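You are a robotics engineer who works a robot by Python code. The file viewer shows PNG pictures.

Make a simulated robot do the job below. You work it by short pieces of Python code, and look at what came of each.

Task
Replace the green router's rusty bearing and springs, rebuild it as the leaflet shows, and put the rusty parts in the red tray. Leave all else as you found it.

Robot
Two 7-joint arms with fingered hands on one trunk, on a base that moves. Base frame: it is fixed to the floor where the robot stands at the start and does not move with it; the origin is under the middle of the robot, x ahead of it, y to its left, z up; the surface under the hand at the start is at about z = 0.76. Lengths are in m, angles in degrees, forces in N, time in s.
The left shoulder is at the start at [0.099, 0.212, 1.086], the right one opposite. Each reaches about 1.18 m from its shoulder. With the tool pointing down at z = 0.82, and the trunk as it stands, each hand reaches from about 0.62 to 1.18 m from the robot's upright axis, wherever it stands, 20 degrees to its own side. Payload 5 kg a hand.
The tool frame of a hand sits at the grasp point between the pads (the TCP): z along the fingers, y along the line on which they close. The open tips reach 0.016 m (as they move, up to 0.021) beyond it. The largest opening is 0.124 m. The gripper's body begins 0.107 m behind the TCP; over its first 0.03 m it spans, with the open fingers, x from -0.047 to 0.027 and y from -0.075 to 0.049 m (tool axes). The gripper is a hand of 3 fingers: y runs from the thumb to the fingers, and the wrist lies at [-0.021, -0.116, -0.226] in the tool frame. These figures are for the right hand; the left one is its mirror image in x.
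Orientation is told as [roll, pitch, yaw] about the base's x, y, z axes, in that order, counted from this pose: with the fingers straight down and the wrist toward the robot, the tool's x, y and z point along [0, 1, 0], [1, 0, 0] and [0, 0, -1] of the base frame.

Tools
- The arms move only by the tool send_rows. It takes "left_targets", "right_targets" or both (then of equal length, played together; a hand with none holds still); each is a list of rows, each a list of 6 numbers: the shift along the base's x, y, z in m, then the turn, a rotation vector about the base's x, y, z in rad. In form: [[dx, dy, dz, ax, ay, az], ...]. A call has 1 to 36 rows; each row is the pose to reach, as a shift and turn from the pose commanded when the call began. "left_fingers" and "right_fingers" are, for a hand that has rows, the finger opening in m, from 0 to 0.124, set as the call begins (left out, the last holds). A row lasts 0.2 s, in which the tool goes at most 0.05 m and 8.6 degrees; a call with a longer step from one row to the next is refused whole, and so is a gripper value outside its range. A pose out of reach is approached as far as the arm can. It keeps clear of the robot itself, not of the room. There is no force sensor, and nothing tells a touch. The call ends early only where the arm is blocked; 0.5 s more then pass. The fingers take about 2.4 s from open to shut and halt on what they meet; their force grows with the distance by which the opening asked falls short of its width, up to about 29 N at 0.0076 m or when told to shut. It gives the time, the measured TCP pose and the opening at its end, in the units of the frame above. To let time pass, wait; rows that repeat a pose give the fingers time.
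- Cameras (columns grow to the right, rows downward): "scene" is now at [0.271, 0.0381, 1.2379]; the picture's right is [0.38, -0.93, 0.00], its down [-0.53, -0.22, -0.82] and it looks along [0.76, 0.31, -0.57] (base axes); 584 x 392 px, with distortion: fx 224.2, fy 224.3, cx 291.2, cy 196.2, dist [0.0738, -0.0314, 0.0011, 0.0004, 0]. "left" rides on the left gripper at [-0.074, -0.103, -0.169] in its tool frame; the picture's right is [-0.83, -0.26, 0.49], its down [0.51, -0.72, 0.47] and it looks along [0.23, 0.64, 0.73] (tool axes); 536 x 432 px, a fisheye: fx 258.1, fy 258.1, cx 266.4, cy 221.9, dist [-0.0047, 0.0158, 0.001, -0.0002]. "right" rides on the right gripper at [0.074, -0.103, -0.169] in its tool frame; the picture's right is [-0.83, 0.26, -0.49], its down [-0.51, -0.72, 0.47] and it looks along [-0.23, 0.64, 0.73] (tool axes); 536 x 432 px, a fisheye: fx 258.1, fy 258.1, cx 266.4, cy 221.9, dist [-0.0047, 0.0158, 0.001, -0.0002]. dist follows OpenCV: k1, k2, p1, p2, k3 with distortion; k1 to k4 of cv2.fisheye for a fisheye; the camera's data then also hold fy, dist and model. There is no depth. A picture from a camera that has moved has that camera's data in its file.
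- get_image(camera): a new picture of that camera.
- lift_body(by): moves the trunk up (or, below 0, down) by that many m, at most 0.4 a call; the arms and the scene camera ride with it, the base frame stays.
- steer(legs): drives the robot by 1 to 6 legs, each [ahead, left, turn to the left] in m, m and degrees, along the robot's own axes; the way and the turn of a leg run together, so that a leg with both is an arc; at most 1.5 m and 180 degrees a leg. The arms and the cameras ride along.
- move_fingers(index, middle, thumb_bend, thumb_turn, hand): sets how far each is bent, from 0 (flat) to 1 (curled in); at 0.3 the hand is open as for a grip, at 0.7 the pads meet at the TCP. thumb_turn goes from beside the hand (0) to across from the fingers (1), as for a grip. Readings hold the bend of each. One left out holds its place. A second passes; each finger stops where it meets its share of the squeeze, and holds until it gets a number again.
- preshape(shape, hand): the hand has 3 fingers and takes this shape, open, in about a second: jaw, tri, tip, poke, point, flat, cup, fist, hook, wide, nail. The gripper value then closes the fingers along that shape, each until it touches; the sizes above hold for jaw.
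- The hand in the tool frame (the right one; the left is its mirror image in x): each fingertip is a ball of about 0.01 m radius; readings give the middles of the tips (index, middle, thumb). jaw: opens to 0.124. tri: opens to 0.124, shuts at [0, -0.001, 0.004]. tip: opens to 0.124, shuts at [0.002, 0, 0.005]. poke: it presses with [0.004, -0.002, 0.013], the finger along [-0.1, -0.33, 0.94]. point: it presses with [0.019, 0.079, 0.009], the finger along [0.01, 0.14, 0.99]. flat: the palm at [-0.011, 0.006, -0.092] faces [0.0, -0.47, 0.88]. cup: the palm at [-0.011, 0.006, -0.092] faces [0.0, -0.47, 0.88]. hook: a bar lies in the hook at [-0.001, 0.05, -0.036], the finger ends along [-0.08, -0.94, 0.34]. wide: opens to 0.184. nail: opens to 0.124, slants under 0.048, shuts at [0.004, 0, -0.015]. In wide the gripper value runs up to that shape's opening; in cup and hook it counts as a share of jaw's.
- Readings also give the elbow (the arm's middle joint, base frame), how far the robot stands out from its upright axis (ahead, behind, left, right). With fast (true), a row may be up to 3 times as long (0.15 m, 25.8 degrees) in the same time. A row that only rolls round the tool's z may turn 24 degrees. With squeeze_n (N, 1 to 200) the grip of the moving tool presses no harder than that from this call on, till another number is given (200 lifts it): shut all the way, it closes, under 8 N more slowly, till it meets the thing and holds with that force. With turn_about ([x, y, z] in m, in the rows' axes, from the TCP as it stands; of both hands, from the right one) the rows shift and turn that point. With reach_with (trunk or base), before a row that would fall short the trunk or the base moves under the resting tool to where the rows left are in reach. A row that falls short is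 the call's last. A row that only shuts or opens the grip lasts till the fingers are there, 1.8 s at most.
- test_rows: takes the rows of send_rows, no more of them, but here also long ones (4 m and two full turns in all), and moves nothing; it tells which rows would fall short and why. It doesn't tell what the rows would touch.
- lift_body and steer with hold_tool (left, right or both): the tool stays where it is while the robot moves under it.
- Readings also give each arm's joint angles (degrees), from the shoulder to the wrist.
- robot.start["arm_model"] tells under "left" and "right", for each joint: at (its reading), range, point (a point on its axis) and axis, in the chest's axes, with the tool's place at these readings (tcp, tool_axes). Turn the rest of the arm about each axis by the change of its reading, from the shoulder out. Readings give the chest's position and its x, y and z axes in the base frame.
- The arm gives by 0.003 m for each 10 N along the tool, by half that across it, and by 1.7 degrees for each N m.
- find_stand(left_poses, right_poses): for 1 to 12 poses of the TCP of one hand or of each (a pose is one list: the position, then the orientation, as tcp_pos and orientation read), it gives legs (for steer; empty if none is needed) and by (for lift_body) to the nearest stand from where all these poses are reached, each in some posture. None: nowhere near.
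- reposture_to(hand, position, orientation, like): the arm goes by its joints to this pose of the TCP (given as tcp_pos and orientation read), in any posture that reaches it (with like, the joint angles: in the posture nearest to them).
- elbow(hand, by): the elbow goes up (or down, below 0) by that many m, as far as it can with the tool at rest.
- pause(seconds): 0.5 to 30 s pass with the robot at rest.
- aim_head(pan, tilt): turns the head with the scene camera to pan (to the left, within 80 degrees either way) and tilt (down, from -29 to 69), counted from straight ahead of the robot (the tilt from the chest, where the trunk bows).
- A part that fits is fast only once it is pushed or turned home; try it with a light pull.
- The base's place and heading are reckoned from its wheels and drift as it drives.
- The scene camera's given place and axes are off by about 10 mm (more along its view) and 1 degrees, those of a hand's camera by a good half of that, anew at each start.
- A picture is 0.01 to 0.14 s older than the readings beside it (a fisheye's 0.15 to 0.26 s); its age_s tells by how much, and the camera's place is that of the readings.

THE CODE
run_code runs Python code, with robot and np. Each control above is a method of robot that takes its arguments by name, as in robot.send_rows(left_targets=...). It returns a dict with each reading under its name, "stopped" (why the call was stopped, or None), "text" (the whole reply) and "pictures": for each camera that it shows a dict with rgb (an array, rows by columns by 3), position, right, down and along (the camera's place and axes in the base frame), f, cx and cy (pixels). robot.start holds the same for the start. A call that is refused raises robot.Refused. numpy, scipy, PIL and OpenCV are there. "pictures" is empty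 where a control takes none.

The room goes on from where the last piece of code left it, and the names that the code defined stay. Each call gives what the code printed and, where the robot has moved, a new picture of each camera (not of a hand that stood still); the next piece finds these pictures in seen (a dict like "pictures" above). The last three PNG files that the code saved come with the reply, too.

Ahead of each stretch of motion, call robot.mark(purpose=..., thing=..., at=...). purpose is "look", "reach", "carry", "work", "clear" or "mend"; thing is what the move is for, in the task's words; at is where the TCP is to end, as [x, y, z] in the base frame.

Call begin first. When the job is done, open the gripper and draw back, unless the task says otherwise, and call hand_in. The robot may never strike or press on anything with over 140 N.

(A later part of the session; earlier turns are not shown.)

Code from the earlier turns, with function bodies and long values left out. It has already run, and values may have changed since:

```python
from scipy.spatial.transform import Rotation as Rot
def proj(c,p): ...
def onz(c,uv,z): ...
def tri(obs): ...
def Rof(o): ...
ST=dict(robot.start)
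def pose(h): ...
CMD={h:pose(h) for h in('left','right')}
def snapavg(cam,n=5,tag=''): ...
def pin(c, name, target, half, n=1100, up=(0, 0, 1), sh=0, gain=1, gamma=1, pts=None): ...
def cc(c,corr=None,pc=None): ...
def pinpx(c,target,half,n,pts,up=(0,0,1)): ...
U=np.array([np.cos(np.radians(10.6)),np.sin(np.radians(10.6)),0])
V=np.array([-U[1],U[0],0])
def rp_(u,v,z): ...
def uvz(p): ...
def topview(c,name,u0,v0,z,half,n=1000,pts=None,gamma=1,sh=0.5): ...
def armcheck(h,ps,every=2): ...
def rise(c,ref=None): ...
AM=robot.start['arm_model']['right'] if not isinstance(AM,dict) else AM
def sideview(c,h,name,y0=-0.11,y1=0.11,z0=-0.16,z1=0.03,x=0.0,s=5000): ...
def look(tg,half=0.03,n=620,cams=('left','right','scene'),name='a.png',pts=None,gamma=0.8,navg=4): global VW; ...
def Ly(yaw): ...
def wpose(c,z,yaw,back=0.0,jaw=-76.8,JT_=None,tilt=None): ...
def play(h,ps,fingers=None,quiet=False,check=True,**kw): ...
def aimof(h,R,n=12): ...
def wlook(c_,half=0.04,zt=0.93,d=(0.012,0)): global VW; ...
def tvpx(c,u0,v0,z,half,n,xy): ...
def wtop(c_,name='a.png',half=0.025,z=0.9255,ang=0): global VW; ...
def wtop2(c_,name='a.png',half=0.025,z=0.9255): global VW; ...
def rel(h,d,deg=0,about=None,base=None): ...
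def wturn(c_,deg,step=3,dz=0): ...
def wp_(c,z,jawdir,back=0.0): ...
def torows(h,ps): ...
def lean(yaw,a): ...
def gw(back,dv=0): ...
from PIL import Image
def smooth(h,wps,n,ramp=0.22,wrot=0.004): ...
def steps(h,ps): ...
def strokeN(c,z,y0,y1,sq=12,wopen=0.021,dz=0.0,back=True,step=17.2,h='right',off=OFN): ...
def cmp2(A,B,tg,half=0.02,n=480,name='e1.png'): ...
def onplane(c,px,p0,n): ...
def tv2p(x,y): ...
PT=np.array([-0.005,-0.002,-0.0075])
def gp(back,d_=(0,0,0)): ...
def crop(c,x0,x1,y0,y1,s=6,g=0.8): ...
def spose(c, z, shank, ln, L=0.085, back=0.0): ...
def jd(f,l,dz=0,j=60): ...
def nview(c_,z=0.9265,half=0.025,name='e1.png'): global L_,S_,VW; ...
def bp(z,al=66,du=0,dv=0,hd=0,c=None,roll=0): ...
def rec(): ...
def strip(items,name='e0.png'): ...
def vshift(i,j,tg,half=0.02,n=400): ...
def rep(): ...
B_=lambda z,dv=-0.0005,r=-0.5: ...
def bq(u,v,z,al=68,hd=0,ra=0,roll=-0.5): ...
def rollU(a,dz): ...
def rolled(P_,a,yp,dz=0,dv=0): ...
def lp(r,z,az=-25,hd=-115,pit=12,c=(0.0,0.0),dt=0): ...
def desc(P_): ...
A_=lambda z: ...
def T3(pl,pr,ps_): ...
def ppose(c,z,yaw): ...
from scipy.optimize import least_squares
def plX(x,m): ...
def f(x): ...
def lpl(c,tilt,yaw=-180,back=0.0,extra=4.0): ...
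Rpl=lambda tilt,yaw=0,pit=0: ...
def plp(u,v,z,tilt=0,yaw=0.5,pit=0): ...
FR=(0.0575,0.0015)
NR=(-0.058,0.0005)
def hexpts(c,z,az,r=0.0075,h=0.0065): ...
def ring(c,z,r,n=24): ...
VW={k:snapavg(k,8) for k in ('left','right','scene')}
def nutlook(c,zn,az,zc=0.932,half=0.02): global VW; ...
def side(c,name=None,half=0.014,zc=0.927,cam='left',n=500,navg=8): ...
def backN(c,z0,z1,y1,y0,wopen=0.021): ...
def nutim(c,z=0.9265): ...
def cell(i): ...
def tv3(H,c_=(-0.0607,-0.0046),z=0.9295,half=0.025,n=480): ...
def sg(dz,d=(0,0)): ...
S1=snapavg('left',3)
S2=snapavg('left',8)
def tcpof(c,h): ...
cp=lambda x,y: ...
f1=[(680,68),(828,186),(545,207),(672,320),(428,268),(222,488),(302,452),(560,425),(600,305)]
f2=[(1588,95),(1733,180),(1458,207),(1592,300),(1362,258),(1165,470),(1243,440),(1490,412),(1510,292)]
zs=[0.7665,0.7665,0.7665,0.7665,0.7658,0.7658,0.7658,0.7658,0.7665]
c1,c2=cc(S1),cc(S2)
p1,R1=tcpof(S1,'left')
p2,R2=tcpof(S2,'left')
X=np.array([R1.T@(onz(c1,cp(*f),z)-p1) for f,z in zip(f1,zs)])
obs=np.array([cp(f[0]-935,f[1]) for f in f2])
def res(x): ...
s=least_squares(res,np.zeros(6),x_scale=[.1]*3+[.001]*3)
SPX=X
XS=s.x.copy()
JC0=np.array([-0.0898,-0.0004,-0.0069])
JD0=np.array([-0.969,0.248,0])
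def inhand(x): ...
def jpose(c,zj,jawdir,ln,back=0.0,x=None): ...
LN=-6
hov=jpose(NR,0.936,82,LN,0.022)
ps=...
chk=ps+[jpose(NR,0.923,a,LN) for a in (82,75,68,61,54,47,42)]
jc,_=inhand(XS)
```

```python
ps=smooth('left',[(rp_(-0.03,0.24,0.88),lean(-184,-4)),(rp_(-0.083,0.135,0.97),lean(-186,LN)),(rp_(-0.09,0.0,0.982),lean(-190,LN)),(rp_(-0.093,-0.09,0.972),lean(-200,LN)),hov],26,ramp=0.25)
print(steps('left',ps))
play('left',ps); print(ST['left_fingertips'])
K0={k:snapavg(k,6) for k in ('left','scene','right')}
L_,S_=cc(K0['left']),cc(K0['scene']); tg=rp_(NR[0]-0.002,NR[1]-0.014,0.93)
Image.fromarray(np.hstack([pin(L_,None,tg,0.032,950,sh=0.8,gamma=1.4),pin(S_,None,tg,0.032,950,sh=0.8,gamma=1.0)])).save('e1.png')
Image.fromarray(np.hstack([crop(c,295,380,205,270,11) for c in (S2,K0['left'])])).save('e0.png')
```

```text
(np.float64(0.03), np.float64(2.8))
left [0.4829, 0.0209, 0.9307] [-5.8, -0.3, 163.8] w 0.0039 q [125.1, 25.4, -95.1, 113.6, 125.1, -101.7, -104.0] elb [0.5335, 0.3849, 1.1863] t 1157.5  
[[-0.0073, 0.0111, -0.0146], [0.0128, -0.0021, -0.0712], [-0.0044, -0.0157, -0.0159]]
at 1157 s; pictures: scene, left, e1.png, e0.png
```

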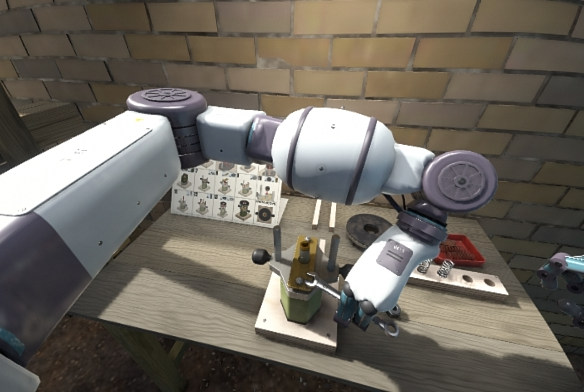

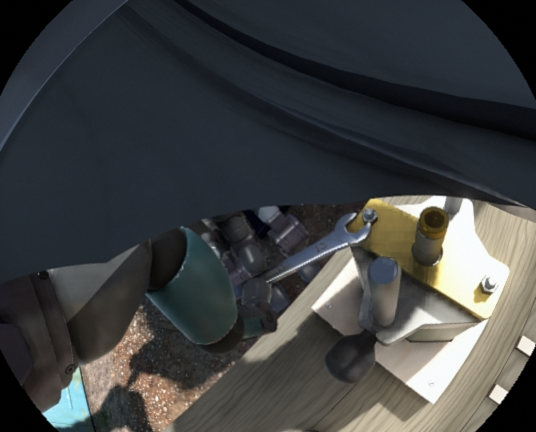

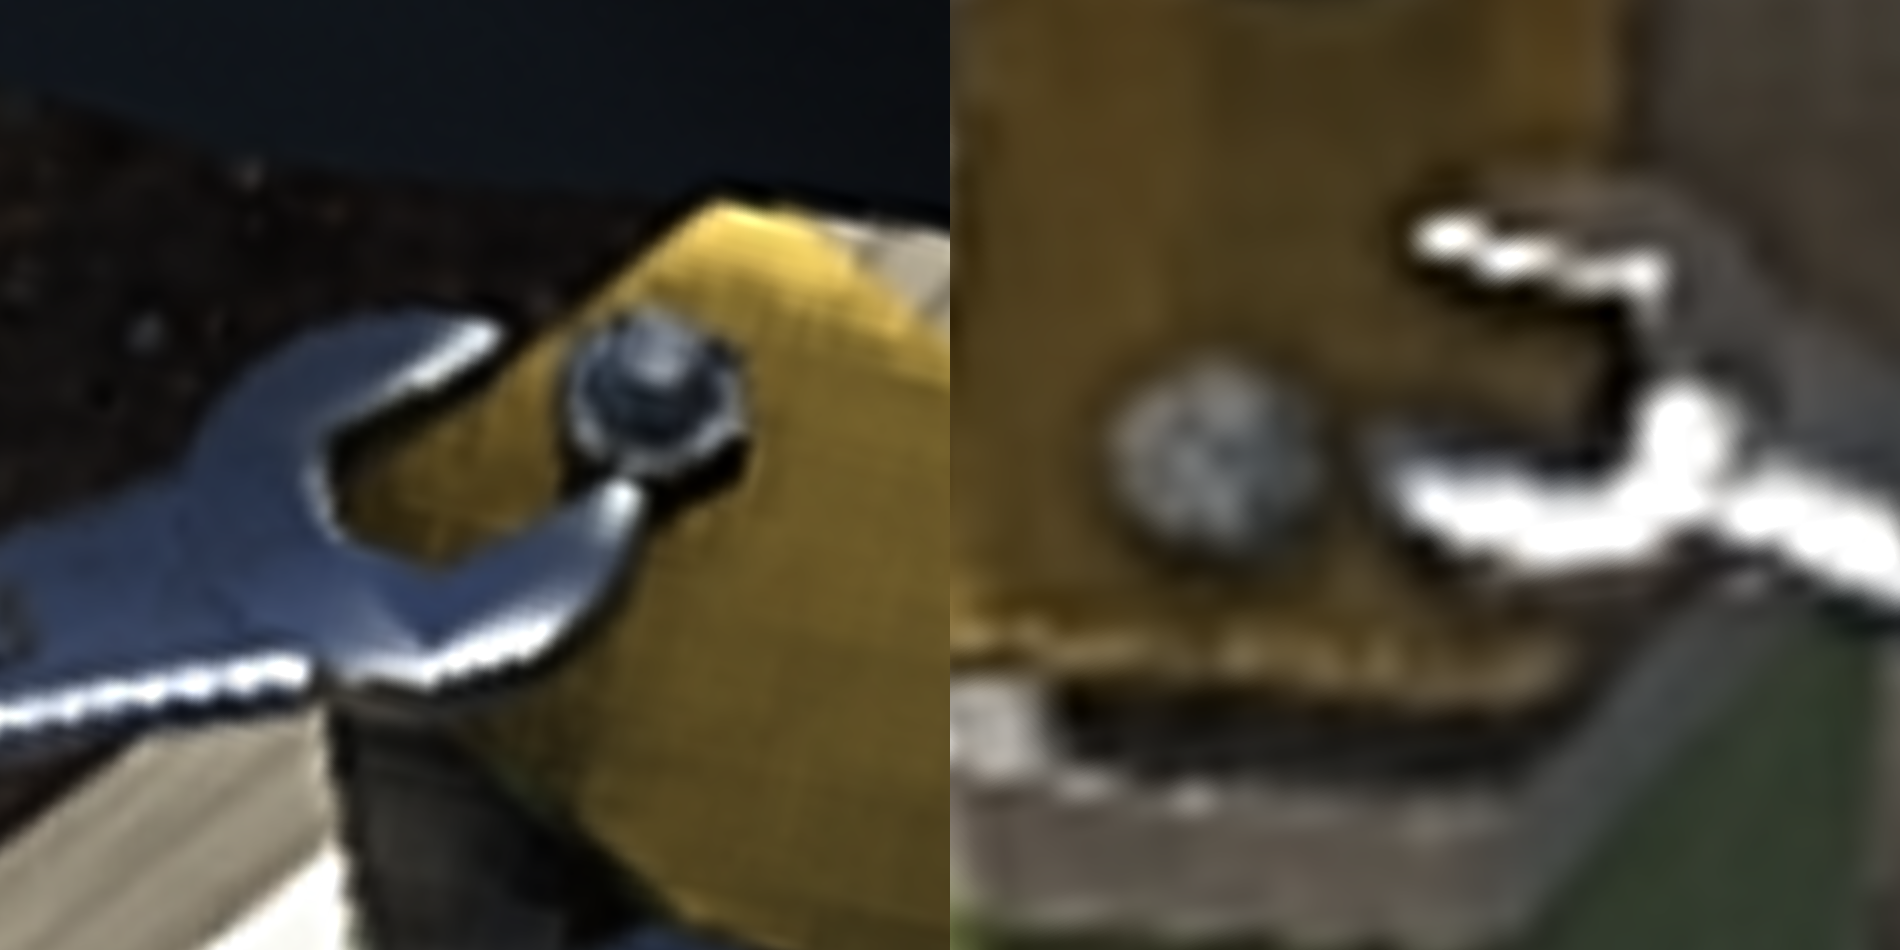

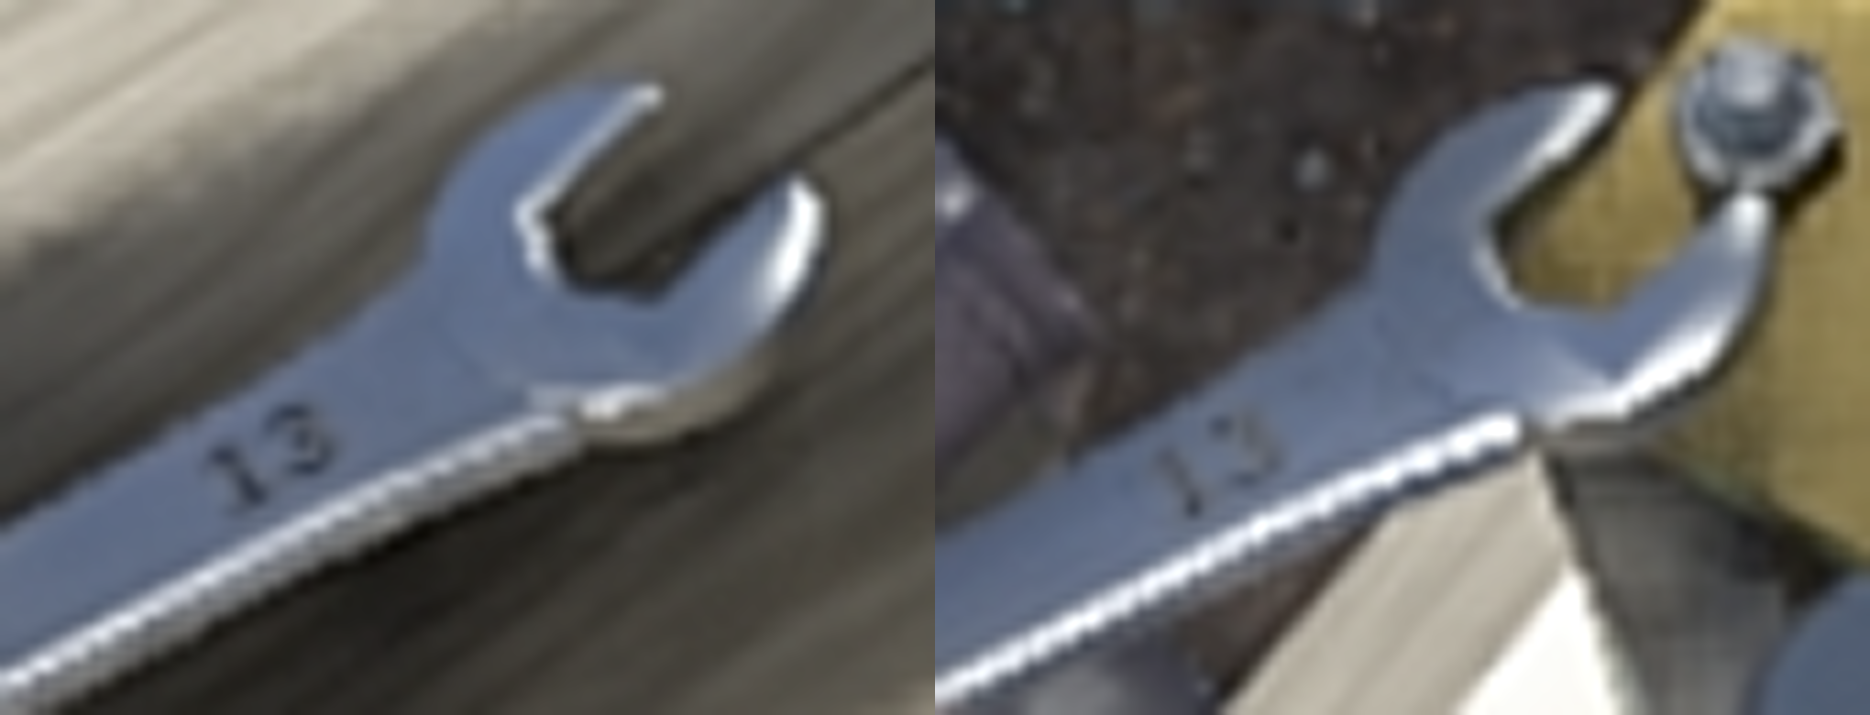

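```python
def T2(a,b,half=0.032,n=950):
    p,e=tri([(L_,pinpx(L_,tg,half,n,a)[0]),(S_,pinpx(S_,tg,half,n,(b[0]-n,b[1]))[0])]); return uvz(p),e
rod,e=T2((655,347),(1222,400)); print('rod',rod,e)
for nme,a,b in [('tipnear',(495,330),(1385,435)),('tipfar',(625,492),(1425,215)),('innerfar',(440,572),(1665,255)),('innernear',(325,435),(1605,470))]:
    q,e=T2(a,b); print(nme,q.round(4),((q-rod)*1000).round(1),e)
def spfit(c,f,x0=None,idx=range(9)):
    p2,R2=tcpof(c,'left'); c2=cc(c); obs=np.array([cp(a[0]-935,a[1]) for a in f]); X=SPX[list(idx)]
    def res(x):
        Y=(X-PT)@Rot.from_rotvec(x[:3]).as_matrix().T+PT+x[3:]
        return np.r_[(proj(c2,p2+Y@R2.T)-obs).ravel(),x[3:]*1000*0.3]
    s=least_squares(res,np.zeros(6),x_scale=[.1]*3+[.001]*3); print('rot',np.degrees(s.x[:3]).round(1),(s.x[3:]*1000).round(1),np.abs(s.fun).max().round(2))
    jc,jdv=inhand(s.x); d=R2@jdv; print('jaw centre',uvz(p2+R2@jc).round(4),'dir',np.degrees(np.arctan2(d@V,d@U)).round(1),'pitch',np.degrees(np.arcsin(d[2])).round(1)); return s.x
x1=spfit(K0['left'],[(1610,93),(1757,200),(1480,218),(1605,320),(1372,280),(1175,482),(1252,448),(1510,422),(1530,310)])
Image.fromarray(np.hstack([topview(L_,None,NR[0],NR[1],0.9265,0.012,600,gamma=1.3,sh=1.0),topview(L_,None,FR[0],FR[1],0.9265,0.012,600,gamma=1.3,sh=1.0),topview(L_,None,NR[0]-0.002,NR[1]-0.014,0.937,0.025,600,gamma=1.3)])).save('a.png')
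```

```text
rod [-0.0576  0.0006  0.9337] [[-0.2, 0.2], [-0.1, -0.1]]
tipnear [-0.0631 -0.0102  0.9396] [ -5.5 -10.8   5.9] [[-1.0, 0.9], [-0.5, -0.4]]
tipfar [-0.0471 -0.0124  0.9418] [ 10.5 -13.1   8.1] [[0.1, -0.1], [0.0, 0.0]]
innerfar [-0.0499 -0.0274  0.9441] [  7.7 -28.   10.4] [[-1.4, 1.2], [-0.6, -0.4]]
innernear [-0.0645 -0.0244  0.9397] [ -6.9 -25.    6.1] [[-1.5, 1.3], [-0.7, -0.5]]
rot [ 1.6  5.3 -2.6] [-2.7 -0.1  0.7] 0.81
jaw centre [-0.0563 -0.0207  0.9383] dir 80.1 pitch 0.1
at 1157 s; pictures: a.png
```

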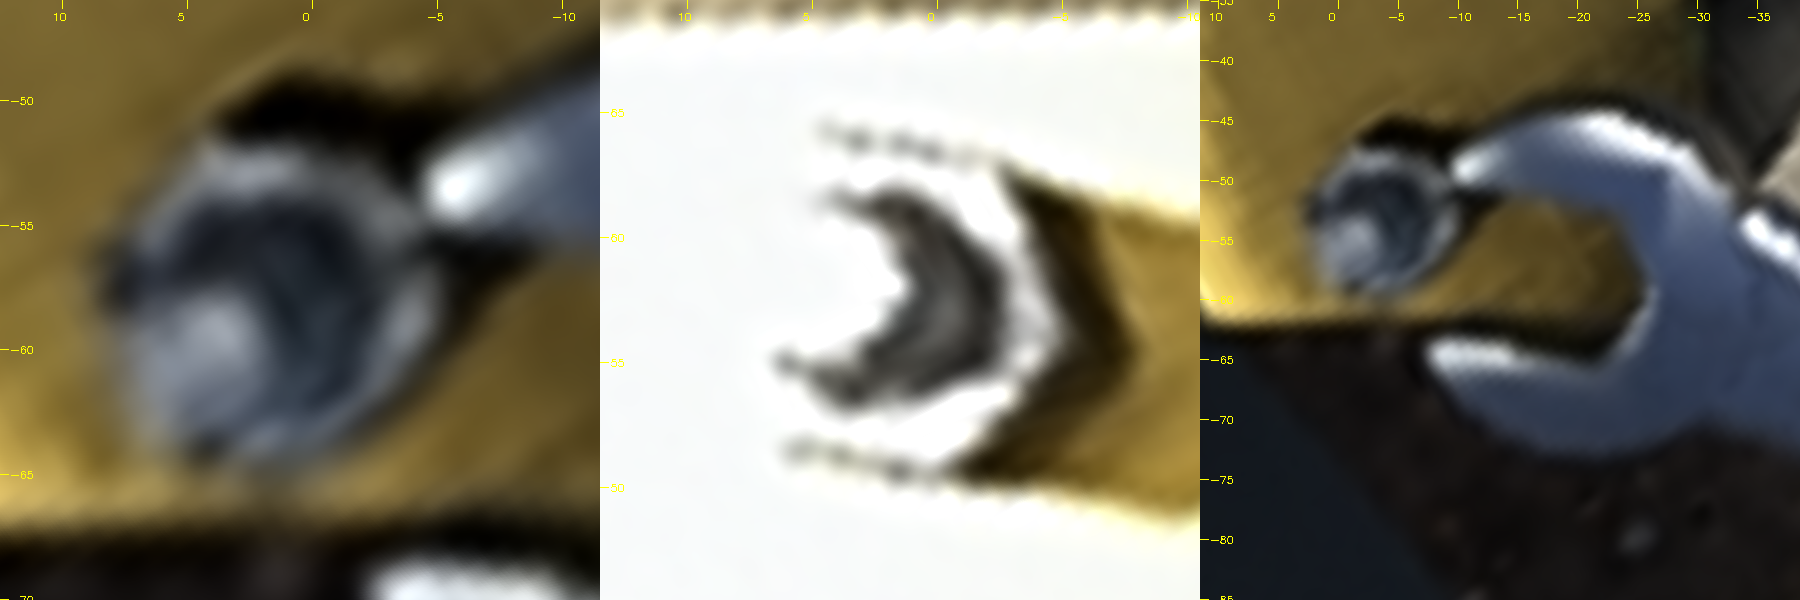

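```python
XS=x1
b=CMD['left']; HC=(-0.0563,-0.0207)
ps=[rel('left',(du,dv,dz),g,HC,b) for du,dv,dz,g in [(-1.5,1,-0.7,0.6),(-3.6,2.5,-3,1.5),(-4.4,3.5,-7,2),(-4.4,3.5,-11,2),(-4.4,3.5,-14,2)]]
robot.mark(purpose='work',thing='near nut',at=[float(x) for x in ps[-1][0]])
play('left',ps); print(ST['left_fingertips'])
def nv(c_,z=0.926,half=0.025,name='e1.png',g=1.3):
    global VW,L_,S_
    VW={k:snapavg(k,6) for k in ('left','scene','right')}; L_,S_=cc(VW['left']),cc(VW['scene'])
    Image.fromarray(np.hstack([topview(L_,None,c_[0],c_[1],z,half,700,gamma=g),topview(S_,None,c_[0],c_[1],z,half,700),pin(cc(VW['right']),None,rp_(c_[0]-0.02,c_[1]-0.03,z),0.07,700,sh=0.8,gamma=0.7)[:,100:600]])).save(name); return VW
K1=nv((NR[0]-0.002,NR[1]-0.008))
Image.fromarray(np.hstack([crop(c,295,380,205,270,11) for c in (K0['left'],K1['left'])])).save('e0.png')
```

```text
left [0.4804, 0.0232, 0.9171] [-6.1, 0.0, 165.6] w 0.0039 q [124.0, 26.0, -95.6, 114.0, 123.9, -100.4, -102.7] elb [0.5292, 0.3898, 1.1776] t 1158.8  
[[-0.0073, 0.0111, -0.0146], [0.0128, -0.0021, -0.0712], [-0.0044, -0.0157, -0.0159]]
at 1159 s; pictures: scene, left, e1.png, e0.png
```

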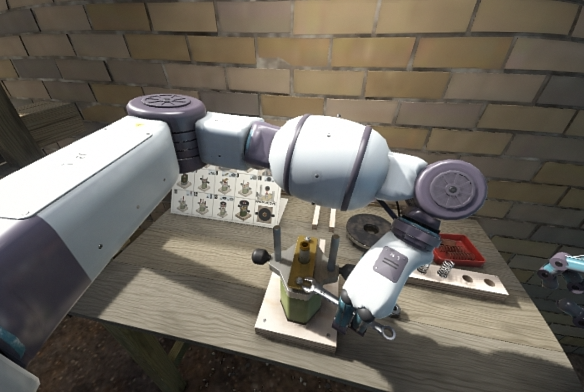

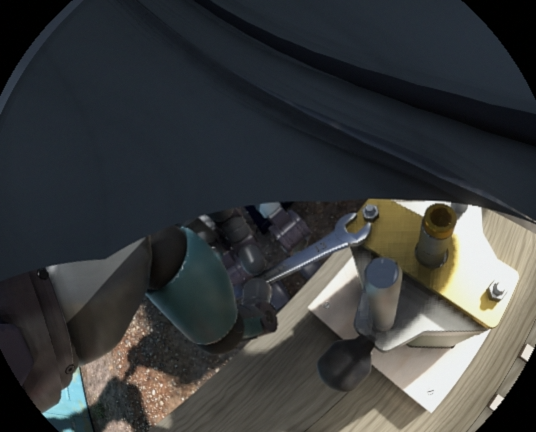

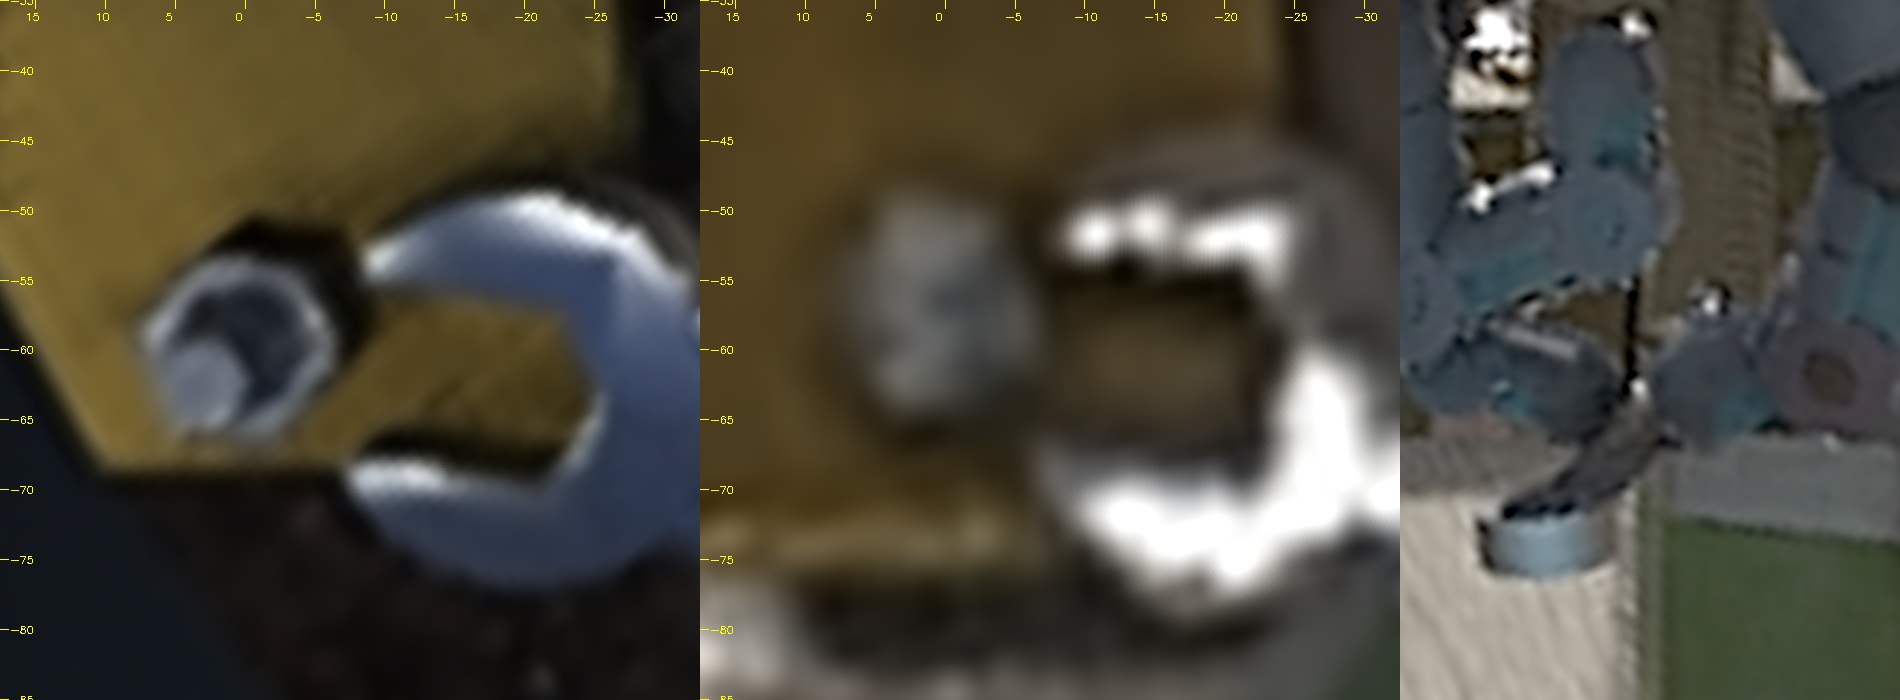

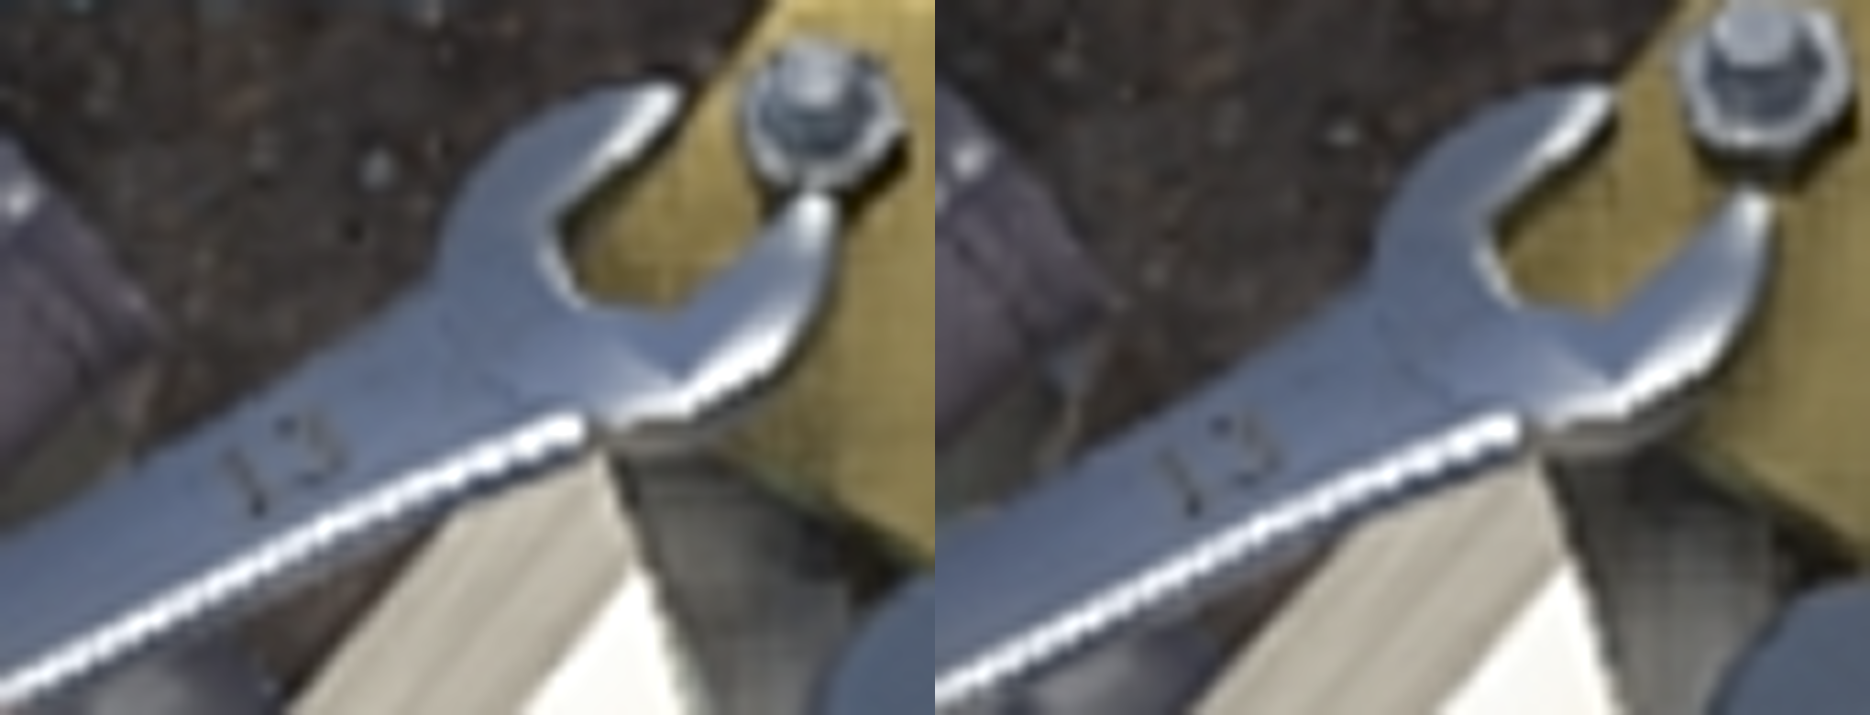

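```python
b=CMD['left']
play('left',[rel('left',jd(f,0,z,83),0,None,b) for f,z in ((1,-1),(3.5,-1.6),(7,-1.6),(11,-1.6),(14.5,-1.6),(17.3,-1.6))]); print(ST['left_fingertips'])
K2=nv((NR[0]-0.002,NR[1]-0.004))
Image.fromarray(np.hstack([crop(c,295,380,205,270,11) for c in (K1['left'],K2['left'])])).save('e0.png')
```

```text
left [0.4792, 0.0394, 0.9136] [-6.2, 0.1, 165.6] w 0.0039 q [124.0, 28.0, -96.1, 115.3, 123.4, -100.5, -103.5] elb [0.5231, 0.4032, 1.18] t 1160.4  
[[-0.008, 0.0096, -0.0144], [0.0128, -0.0021, -0.0712], [-0.0017, -0.0162, -0.0163]]
at 1160 s; pictures: scene, left, e1.png, e0.png
```

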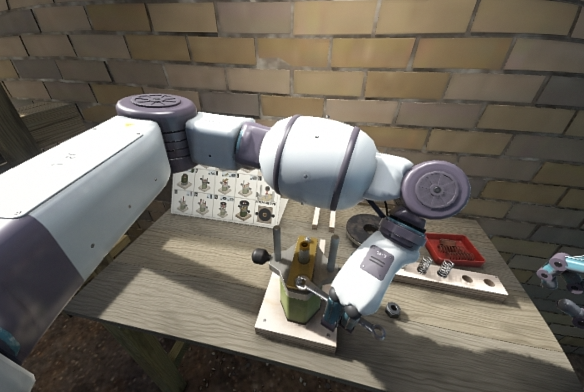

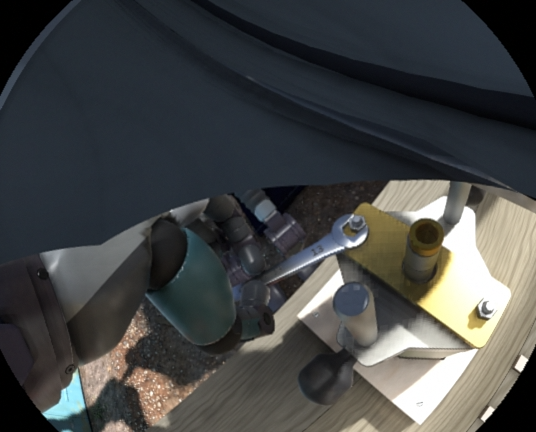

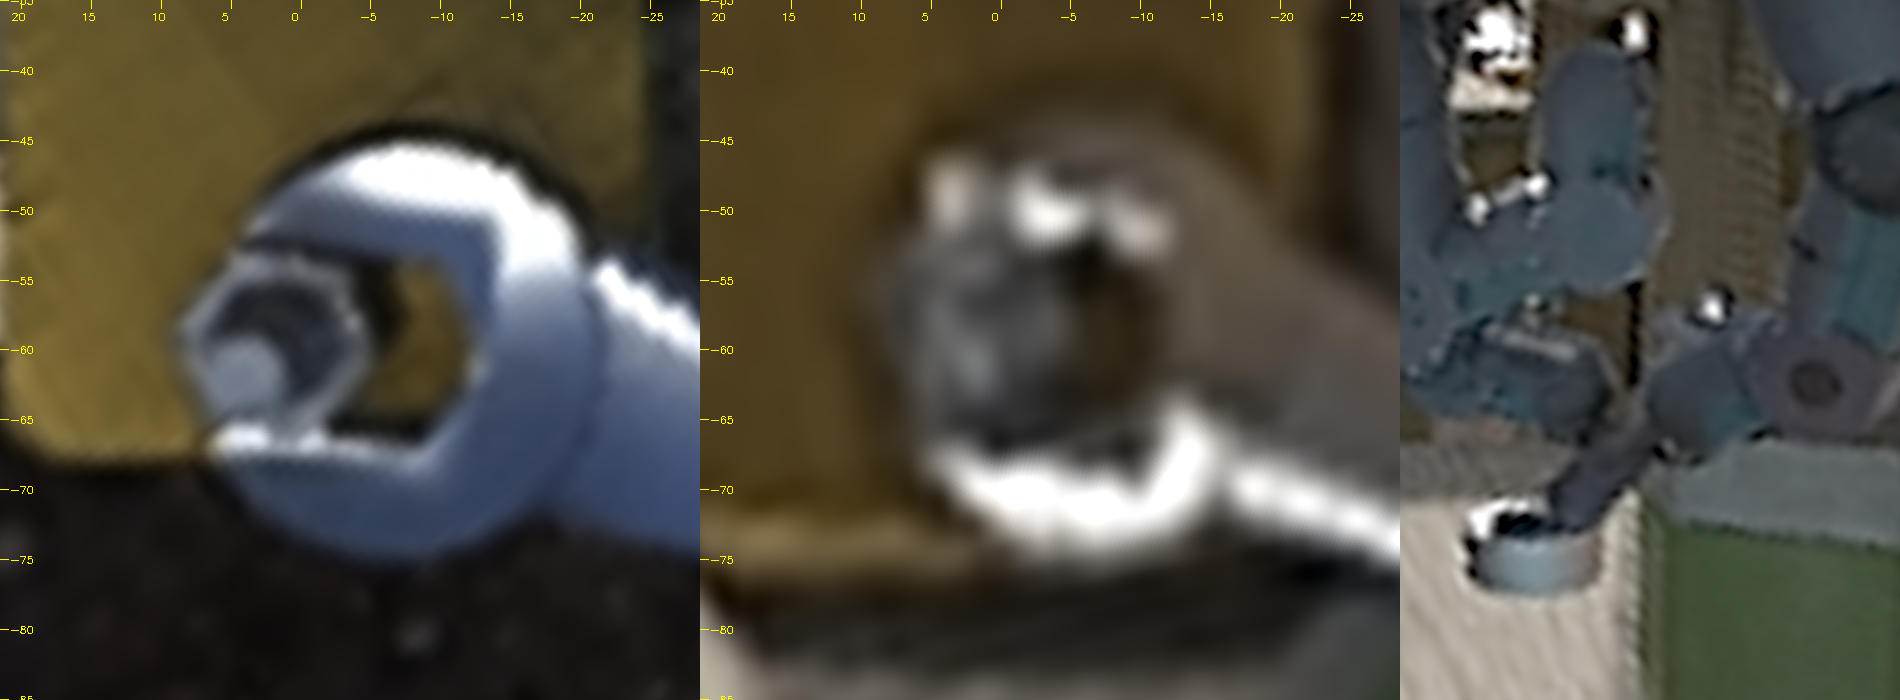

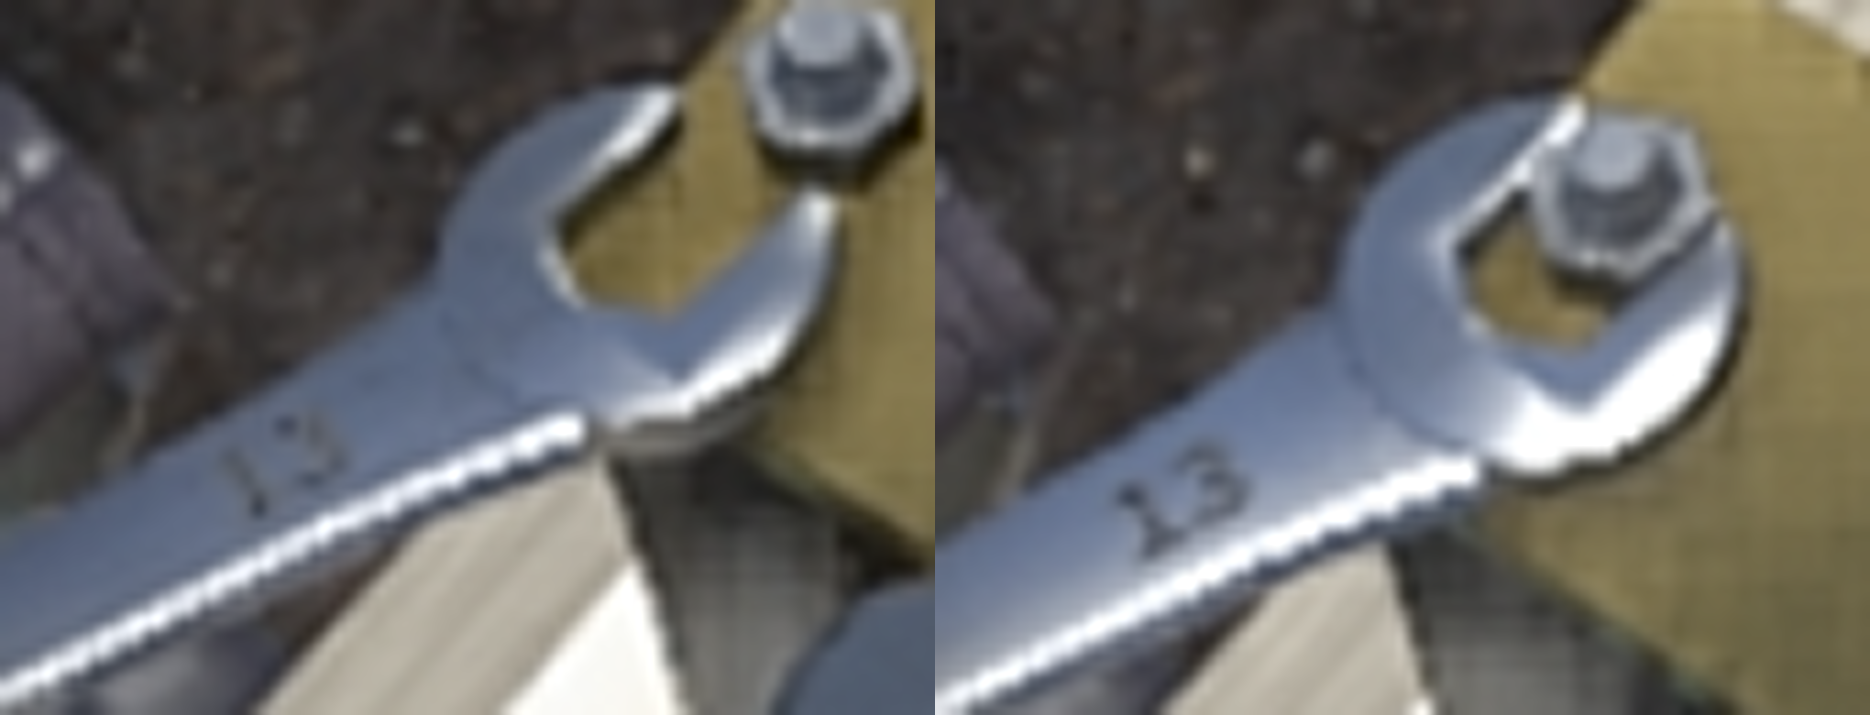

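```python
b=CMD['left']
play('left',[rel('left',jd(f,0.3,0.3,83.5),0,None,b) for f in (0.3,2,4,5.7,7)],fingers=0,squeeze_n=13); print(ST['left_fingertips'])
K3=nv((NR[0]-0.002,NR[1]-0.004))
Image.fromarray(np.hstack([crop(c,225,380,205,320,6) for c in (K2['left'],K3['left'])])).save('e0.png')
```

```text
left [0.4799, 0.0455, 0.915] [-6.1, 0.0, 165.6] w 0.0032 q [124.0, 28.8, -96.0, 115.9, 123.2, -100.7, -103.7] elb [0.5205, 0.4123, 1.1781] t 1161.6  
[[-0.0057, 0.01, -0.0141], [0.0128, -0.0021, -0.0712], [-0.0019, -0.0168, -0.0147]]
at 1162 s; pictures: scene, left, e1.png, e0.png
```

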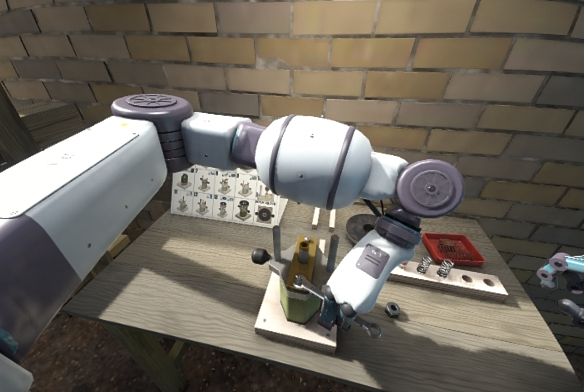

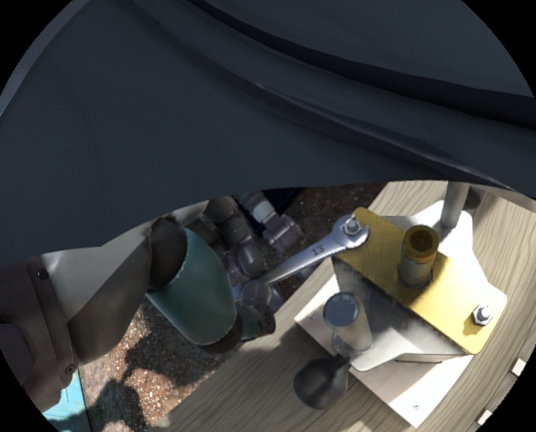

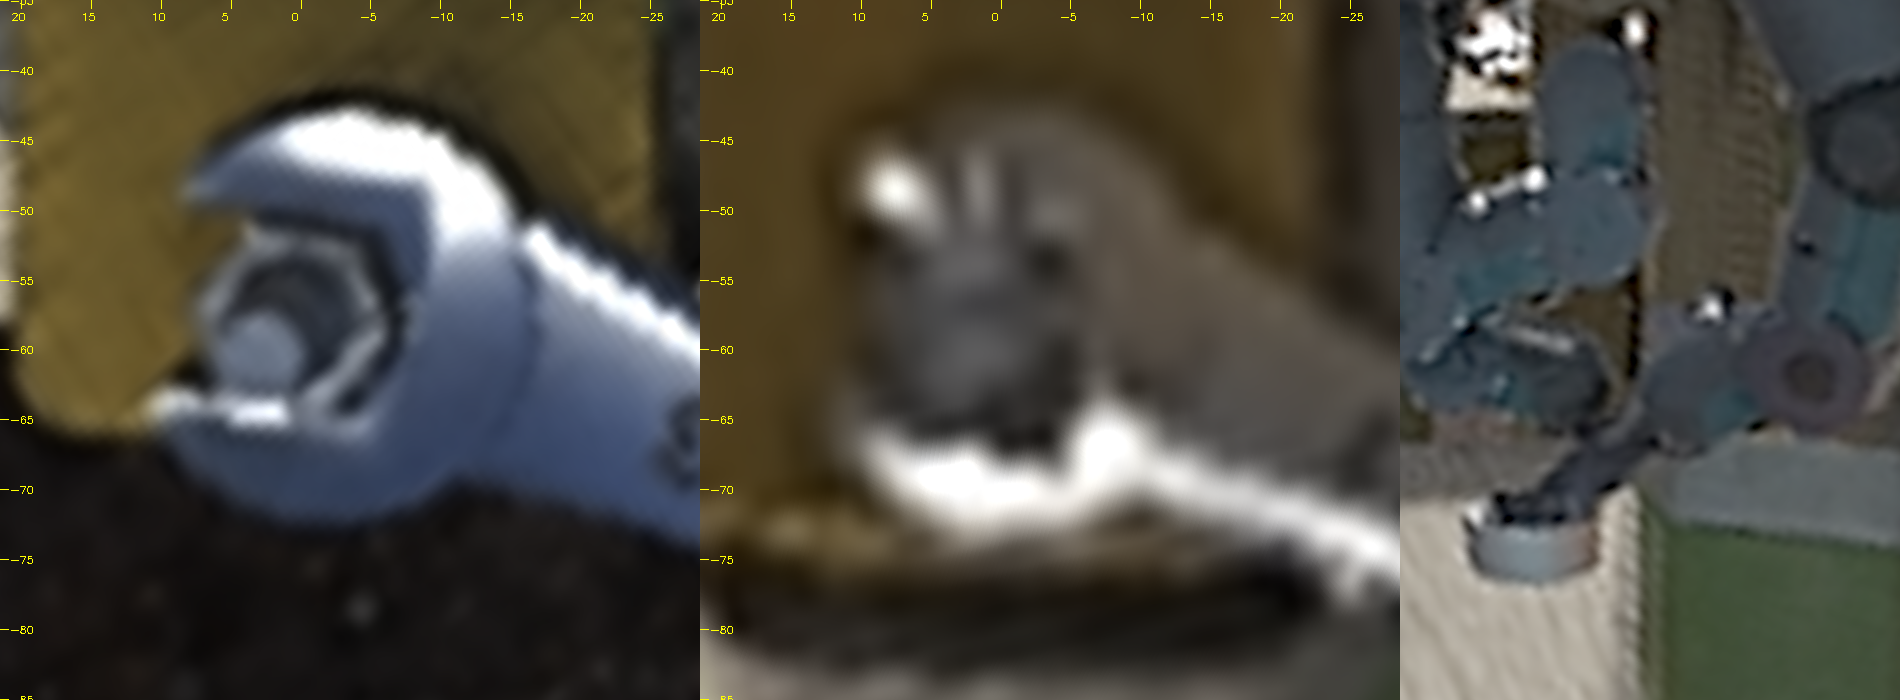

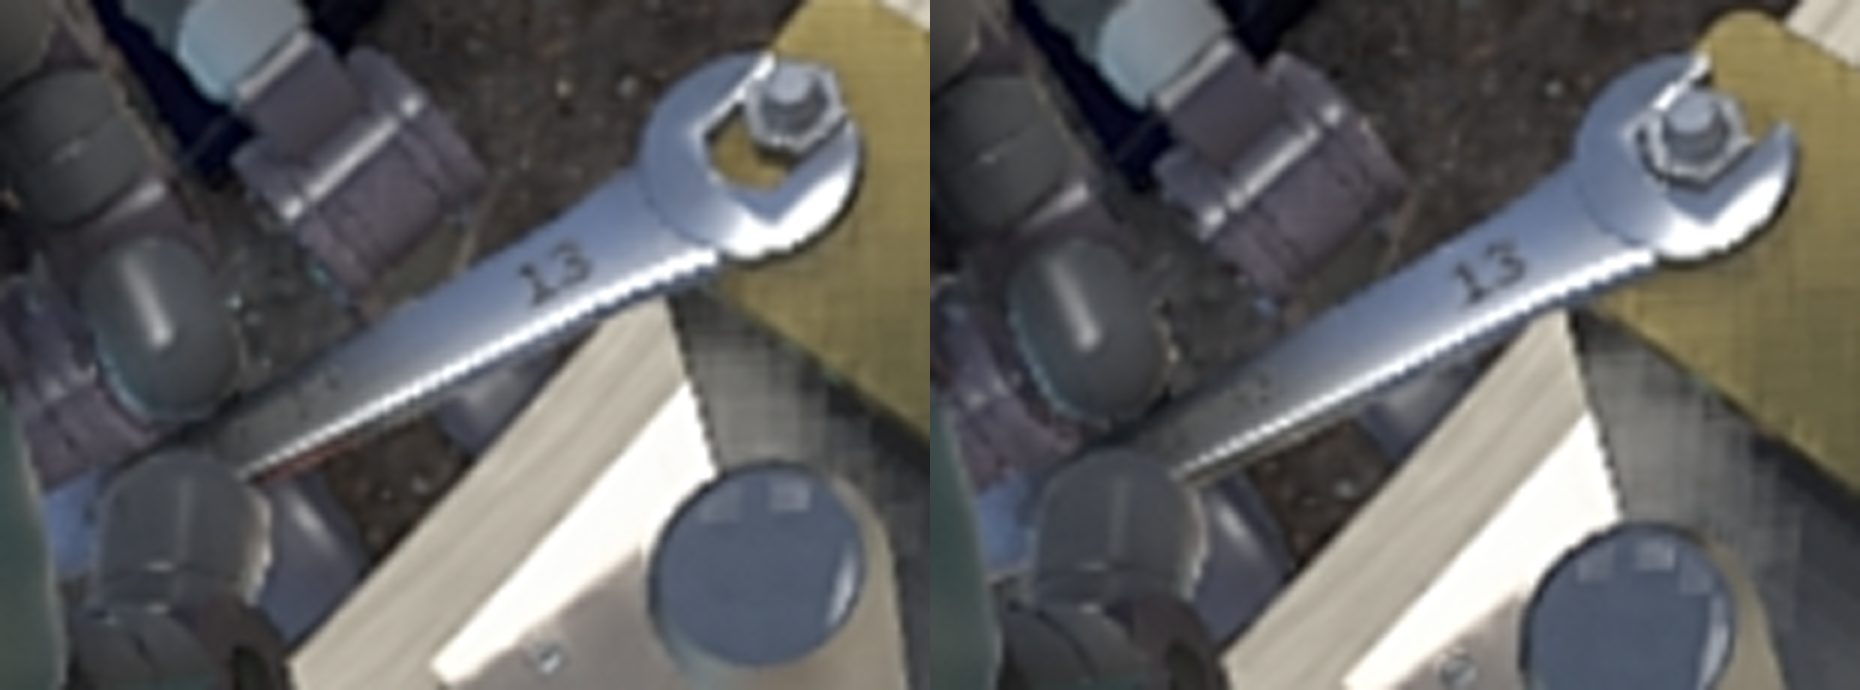

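```python
b=CMD['left']; NT=(-0.058,0.0008)
play('left',[rel('left',(0,0,0),-g,NT,b) for g in (0.5,2.5,6,10,14,17.5,20)],fingers=0,squeeze_n=14); print(ST['left_fingertips'],((pose('left')[0]-CMD['left'][0])*1000).round(1))
K4=nv((NR[0]-0.002,NR[1]-0.004))
Image.fromarray(np.hstack([crop(c,225,380,205,320,6) for c in (K3['left'],K4['left'])])).save('e0.png')
```

```text
left [0.4532, 0.0562, 0.9152] [-6.2, 0.1, 145.8] w 0.0039 q [128.7, 26.2, -101.2, 122.1, 120.6, -102.7, -116.4] elb [0.5248, 0.3919, 1.2154] t 1163.4  
[[-0.0058, 0.0095, -0.0159], [0.0126, -0.0046, -0.0675], [-0.0013, -0.0179, -0.0146]] [ 0.9 -2.8  0.1]
at 1163 s; pictures: scene, left, e1.png, e0.png
```

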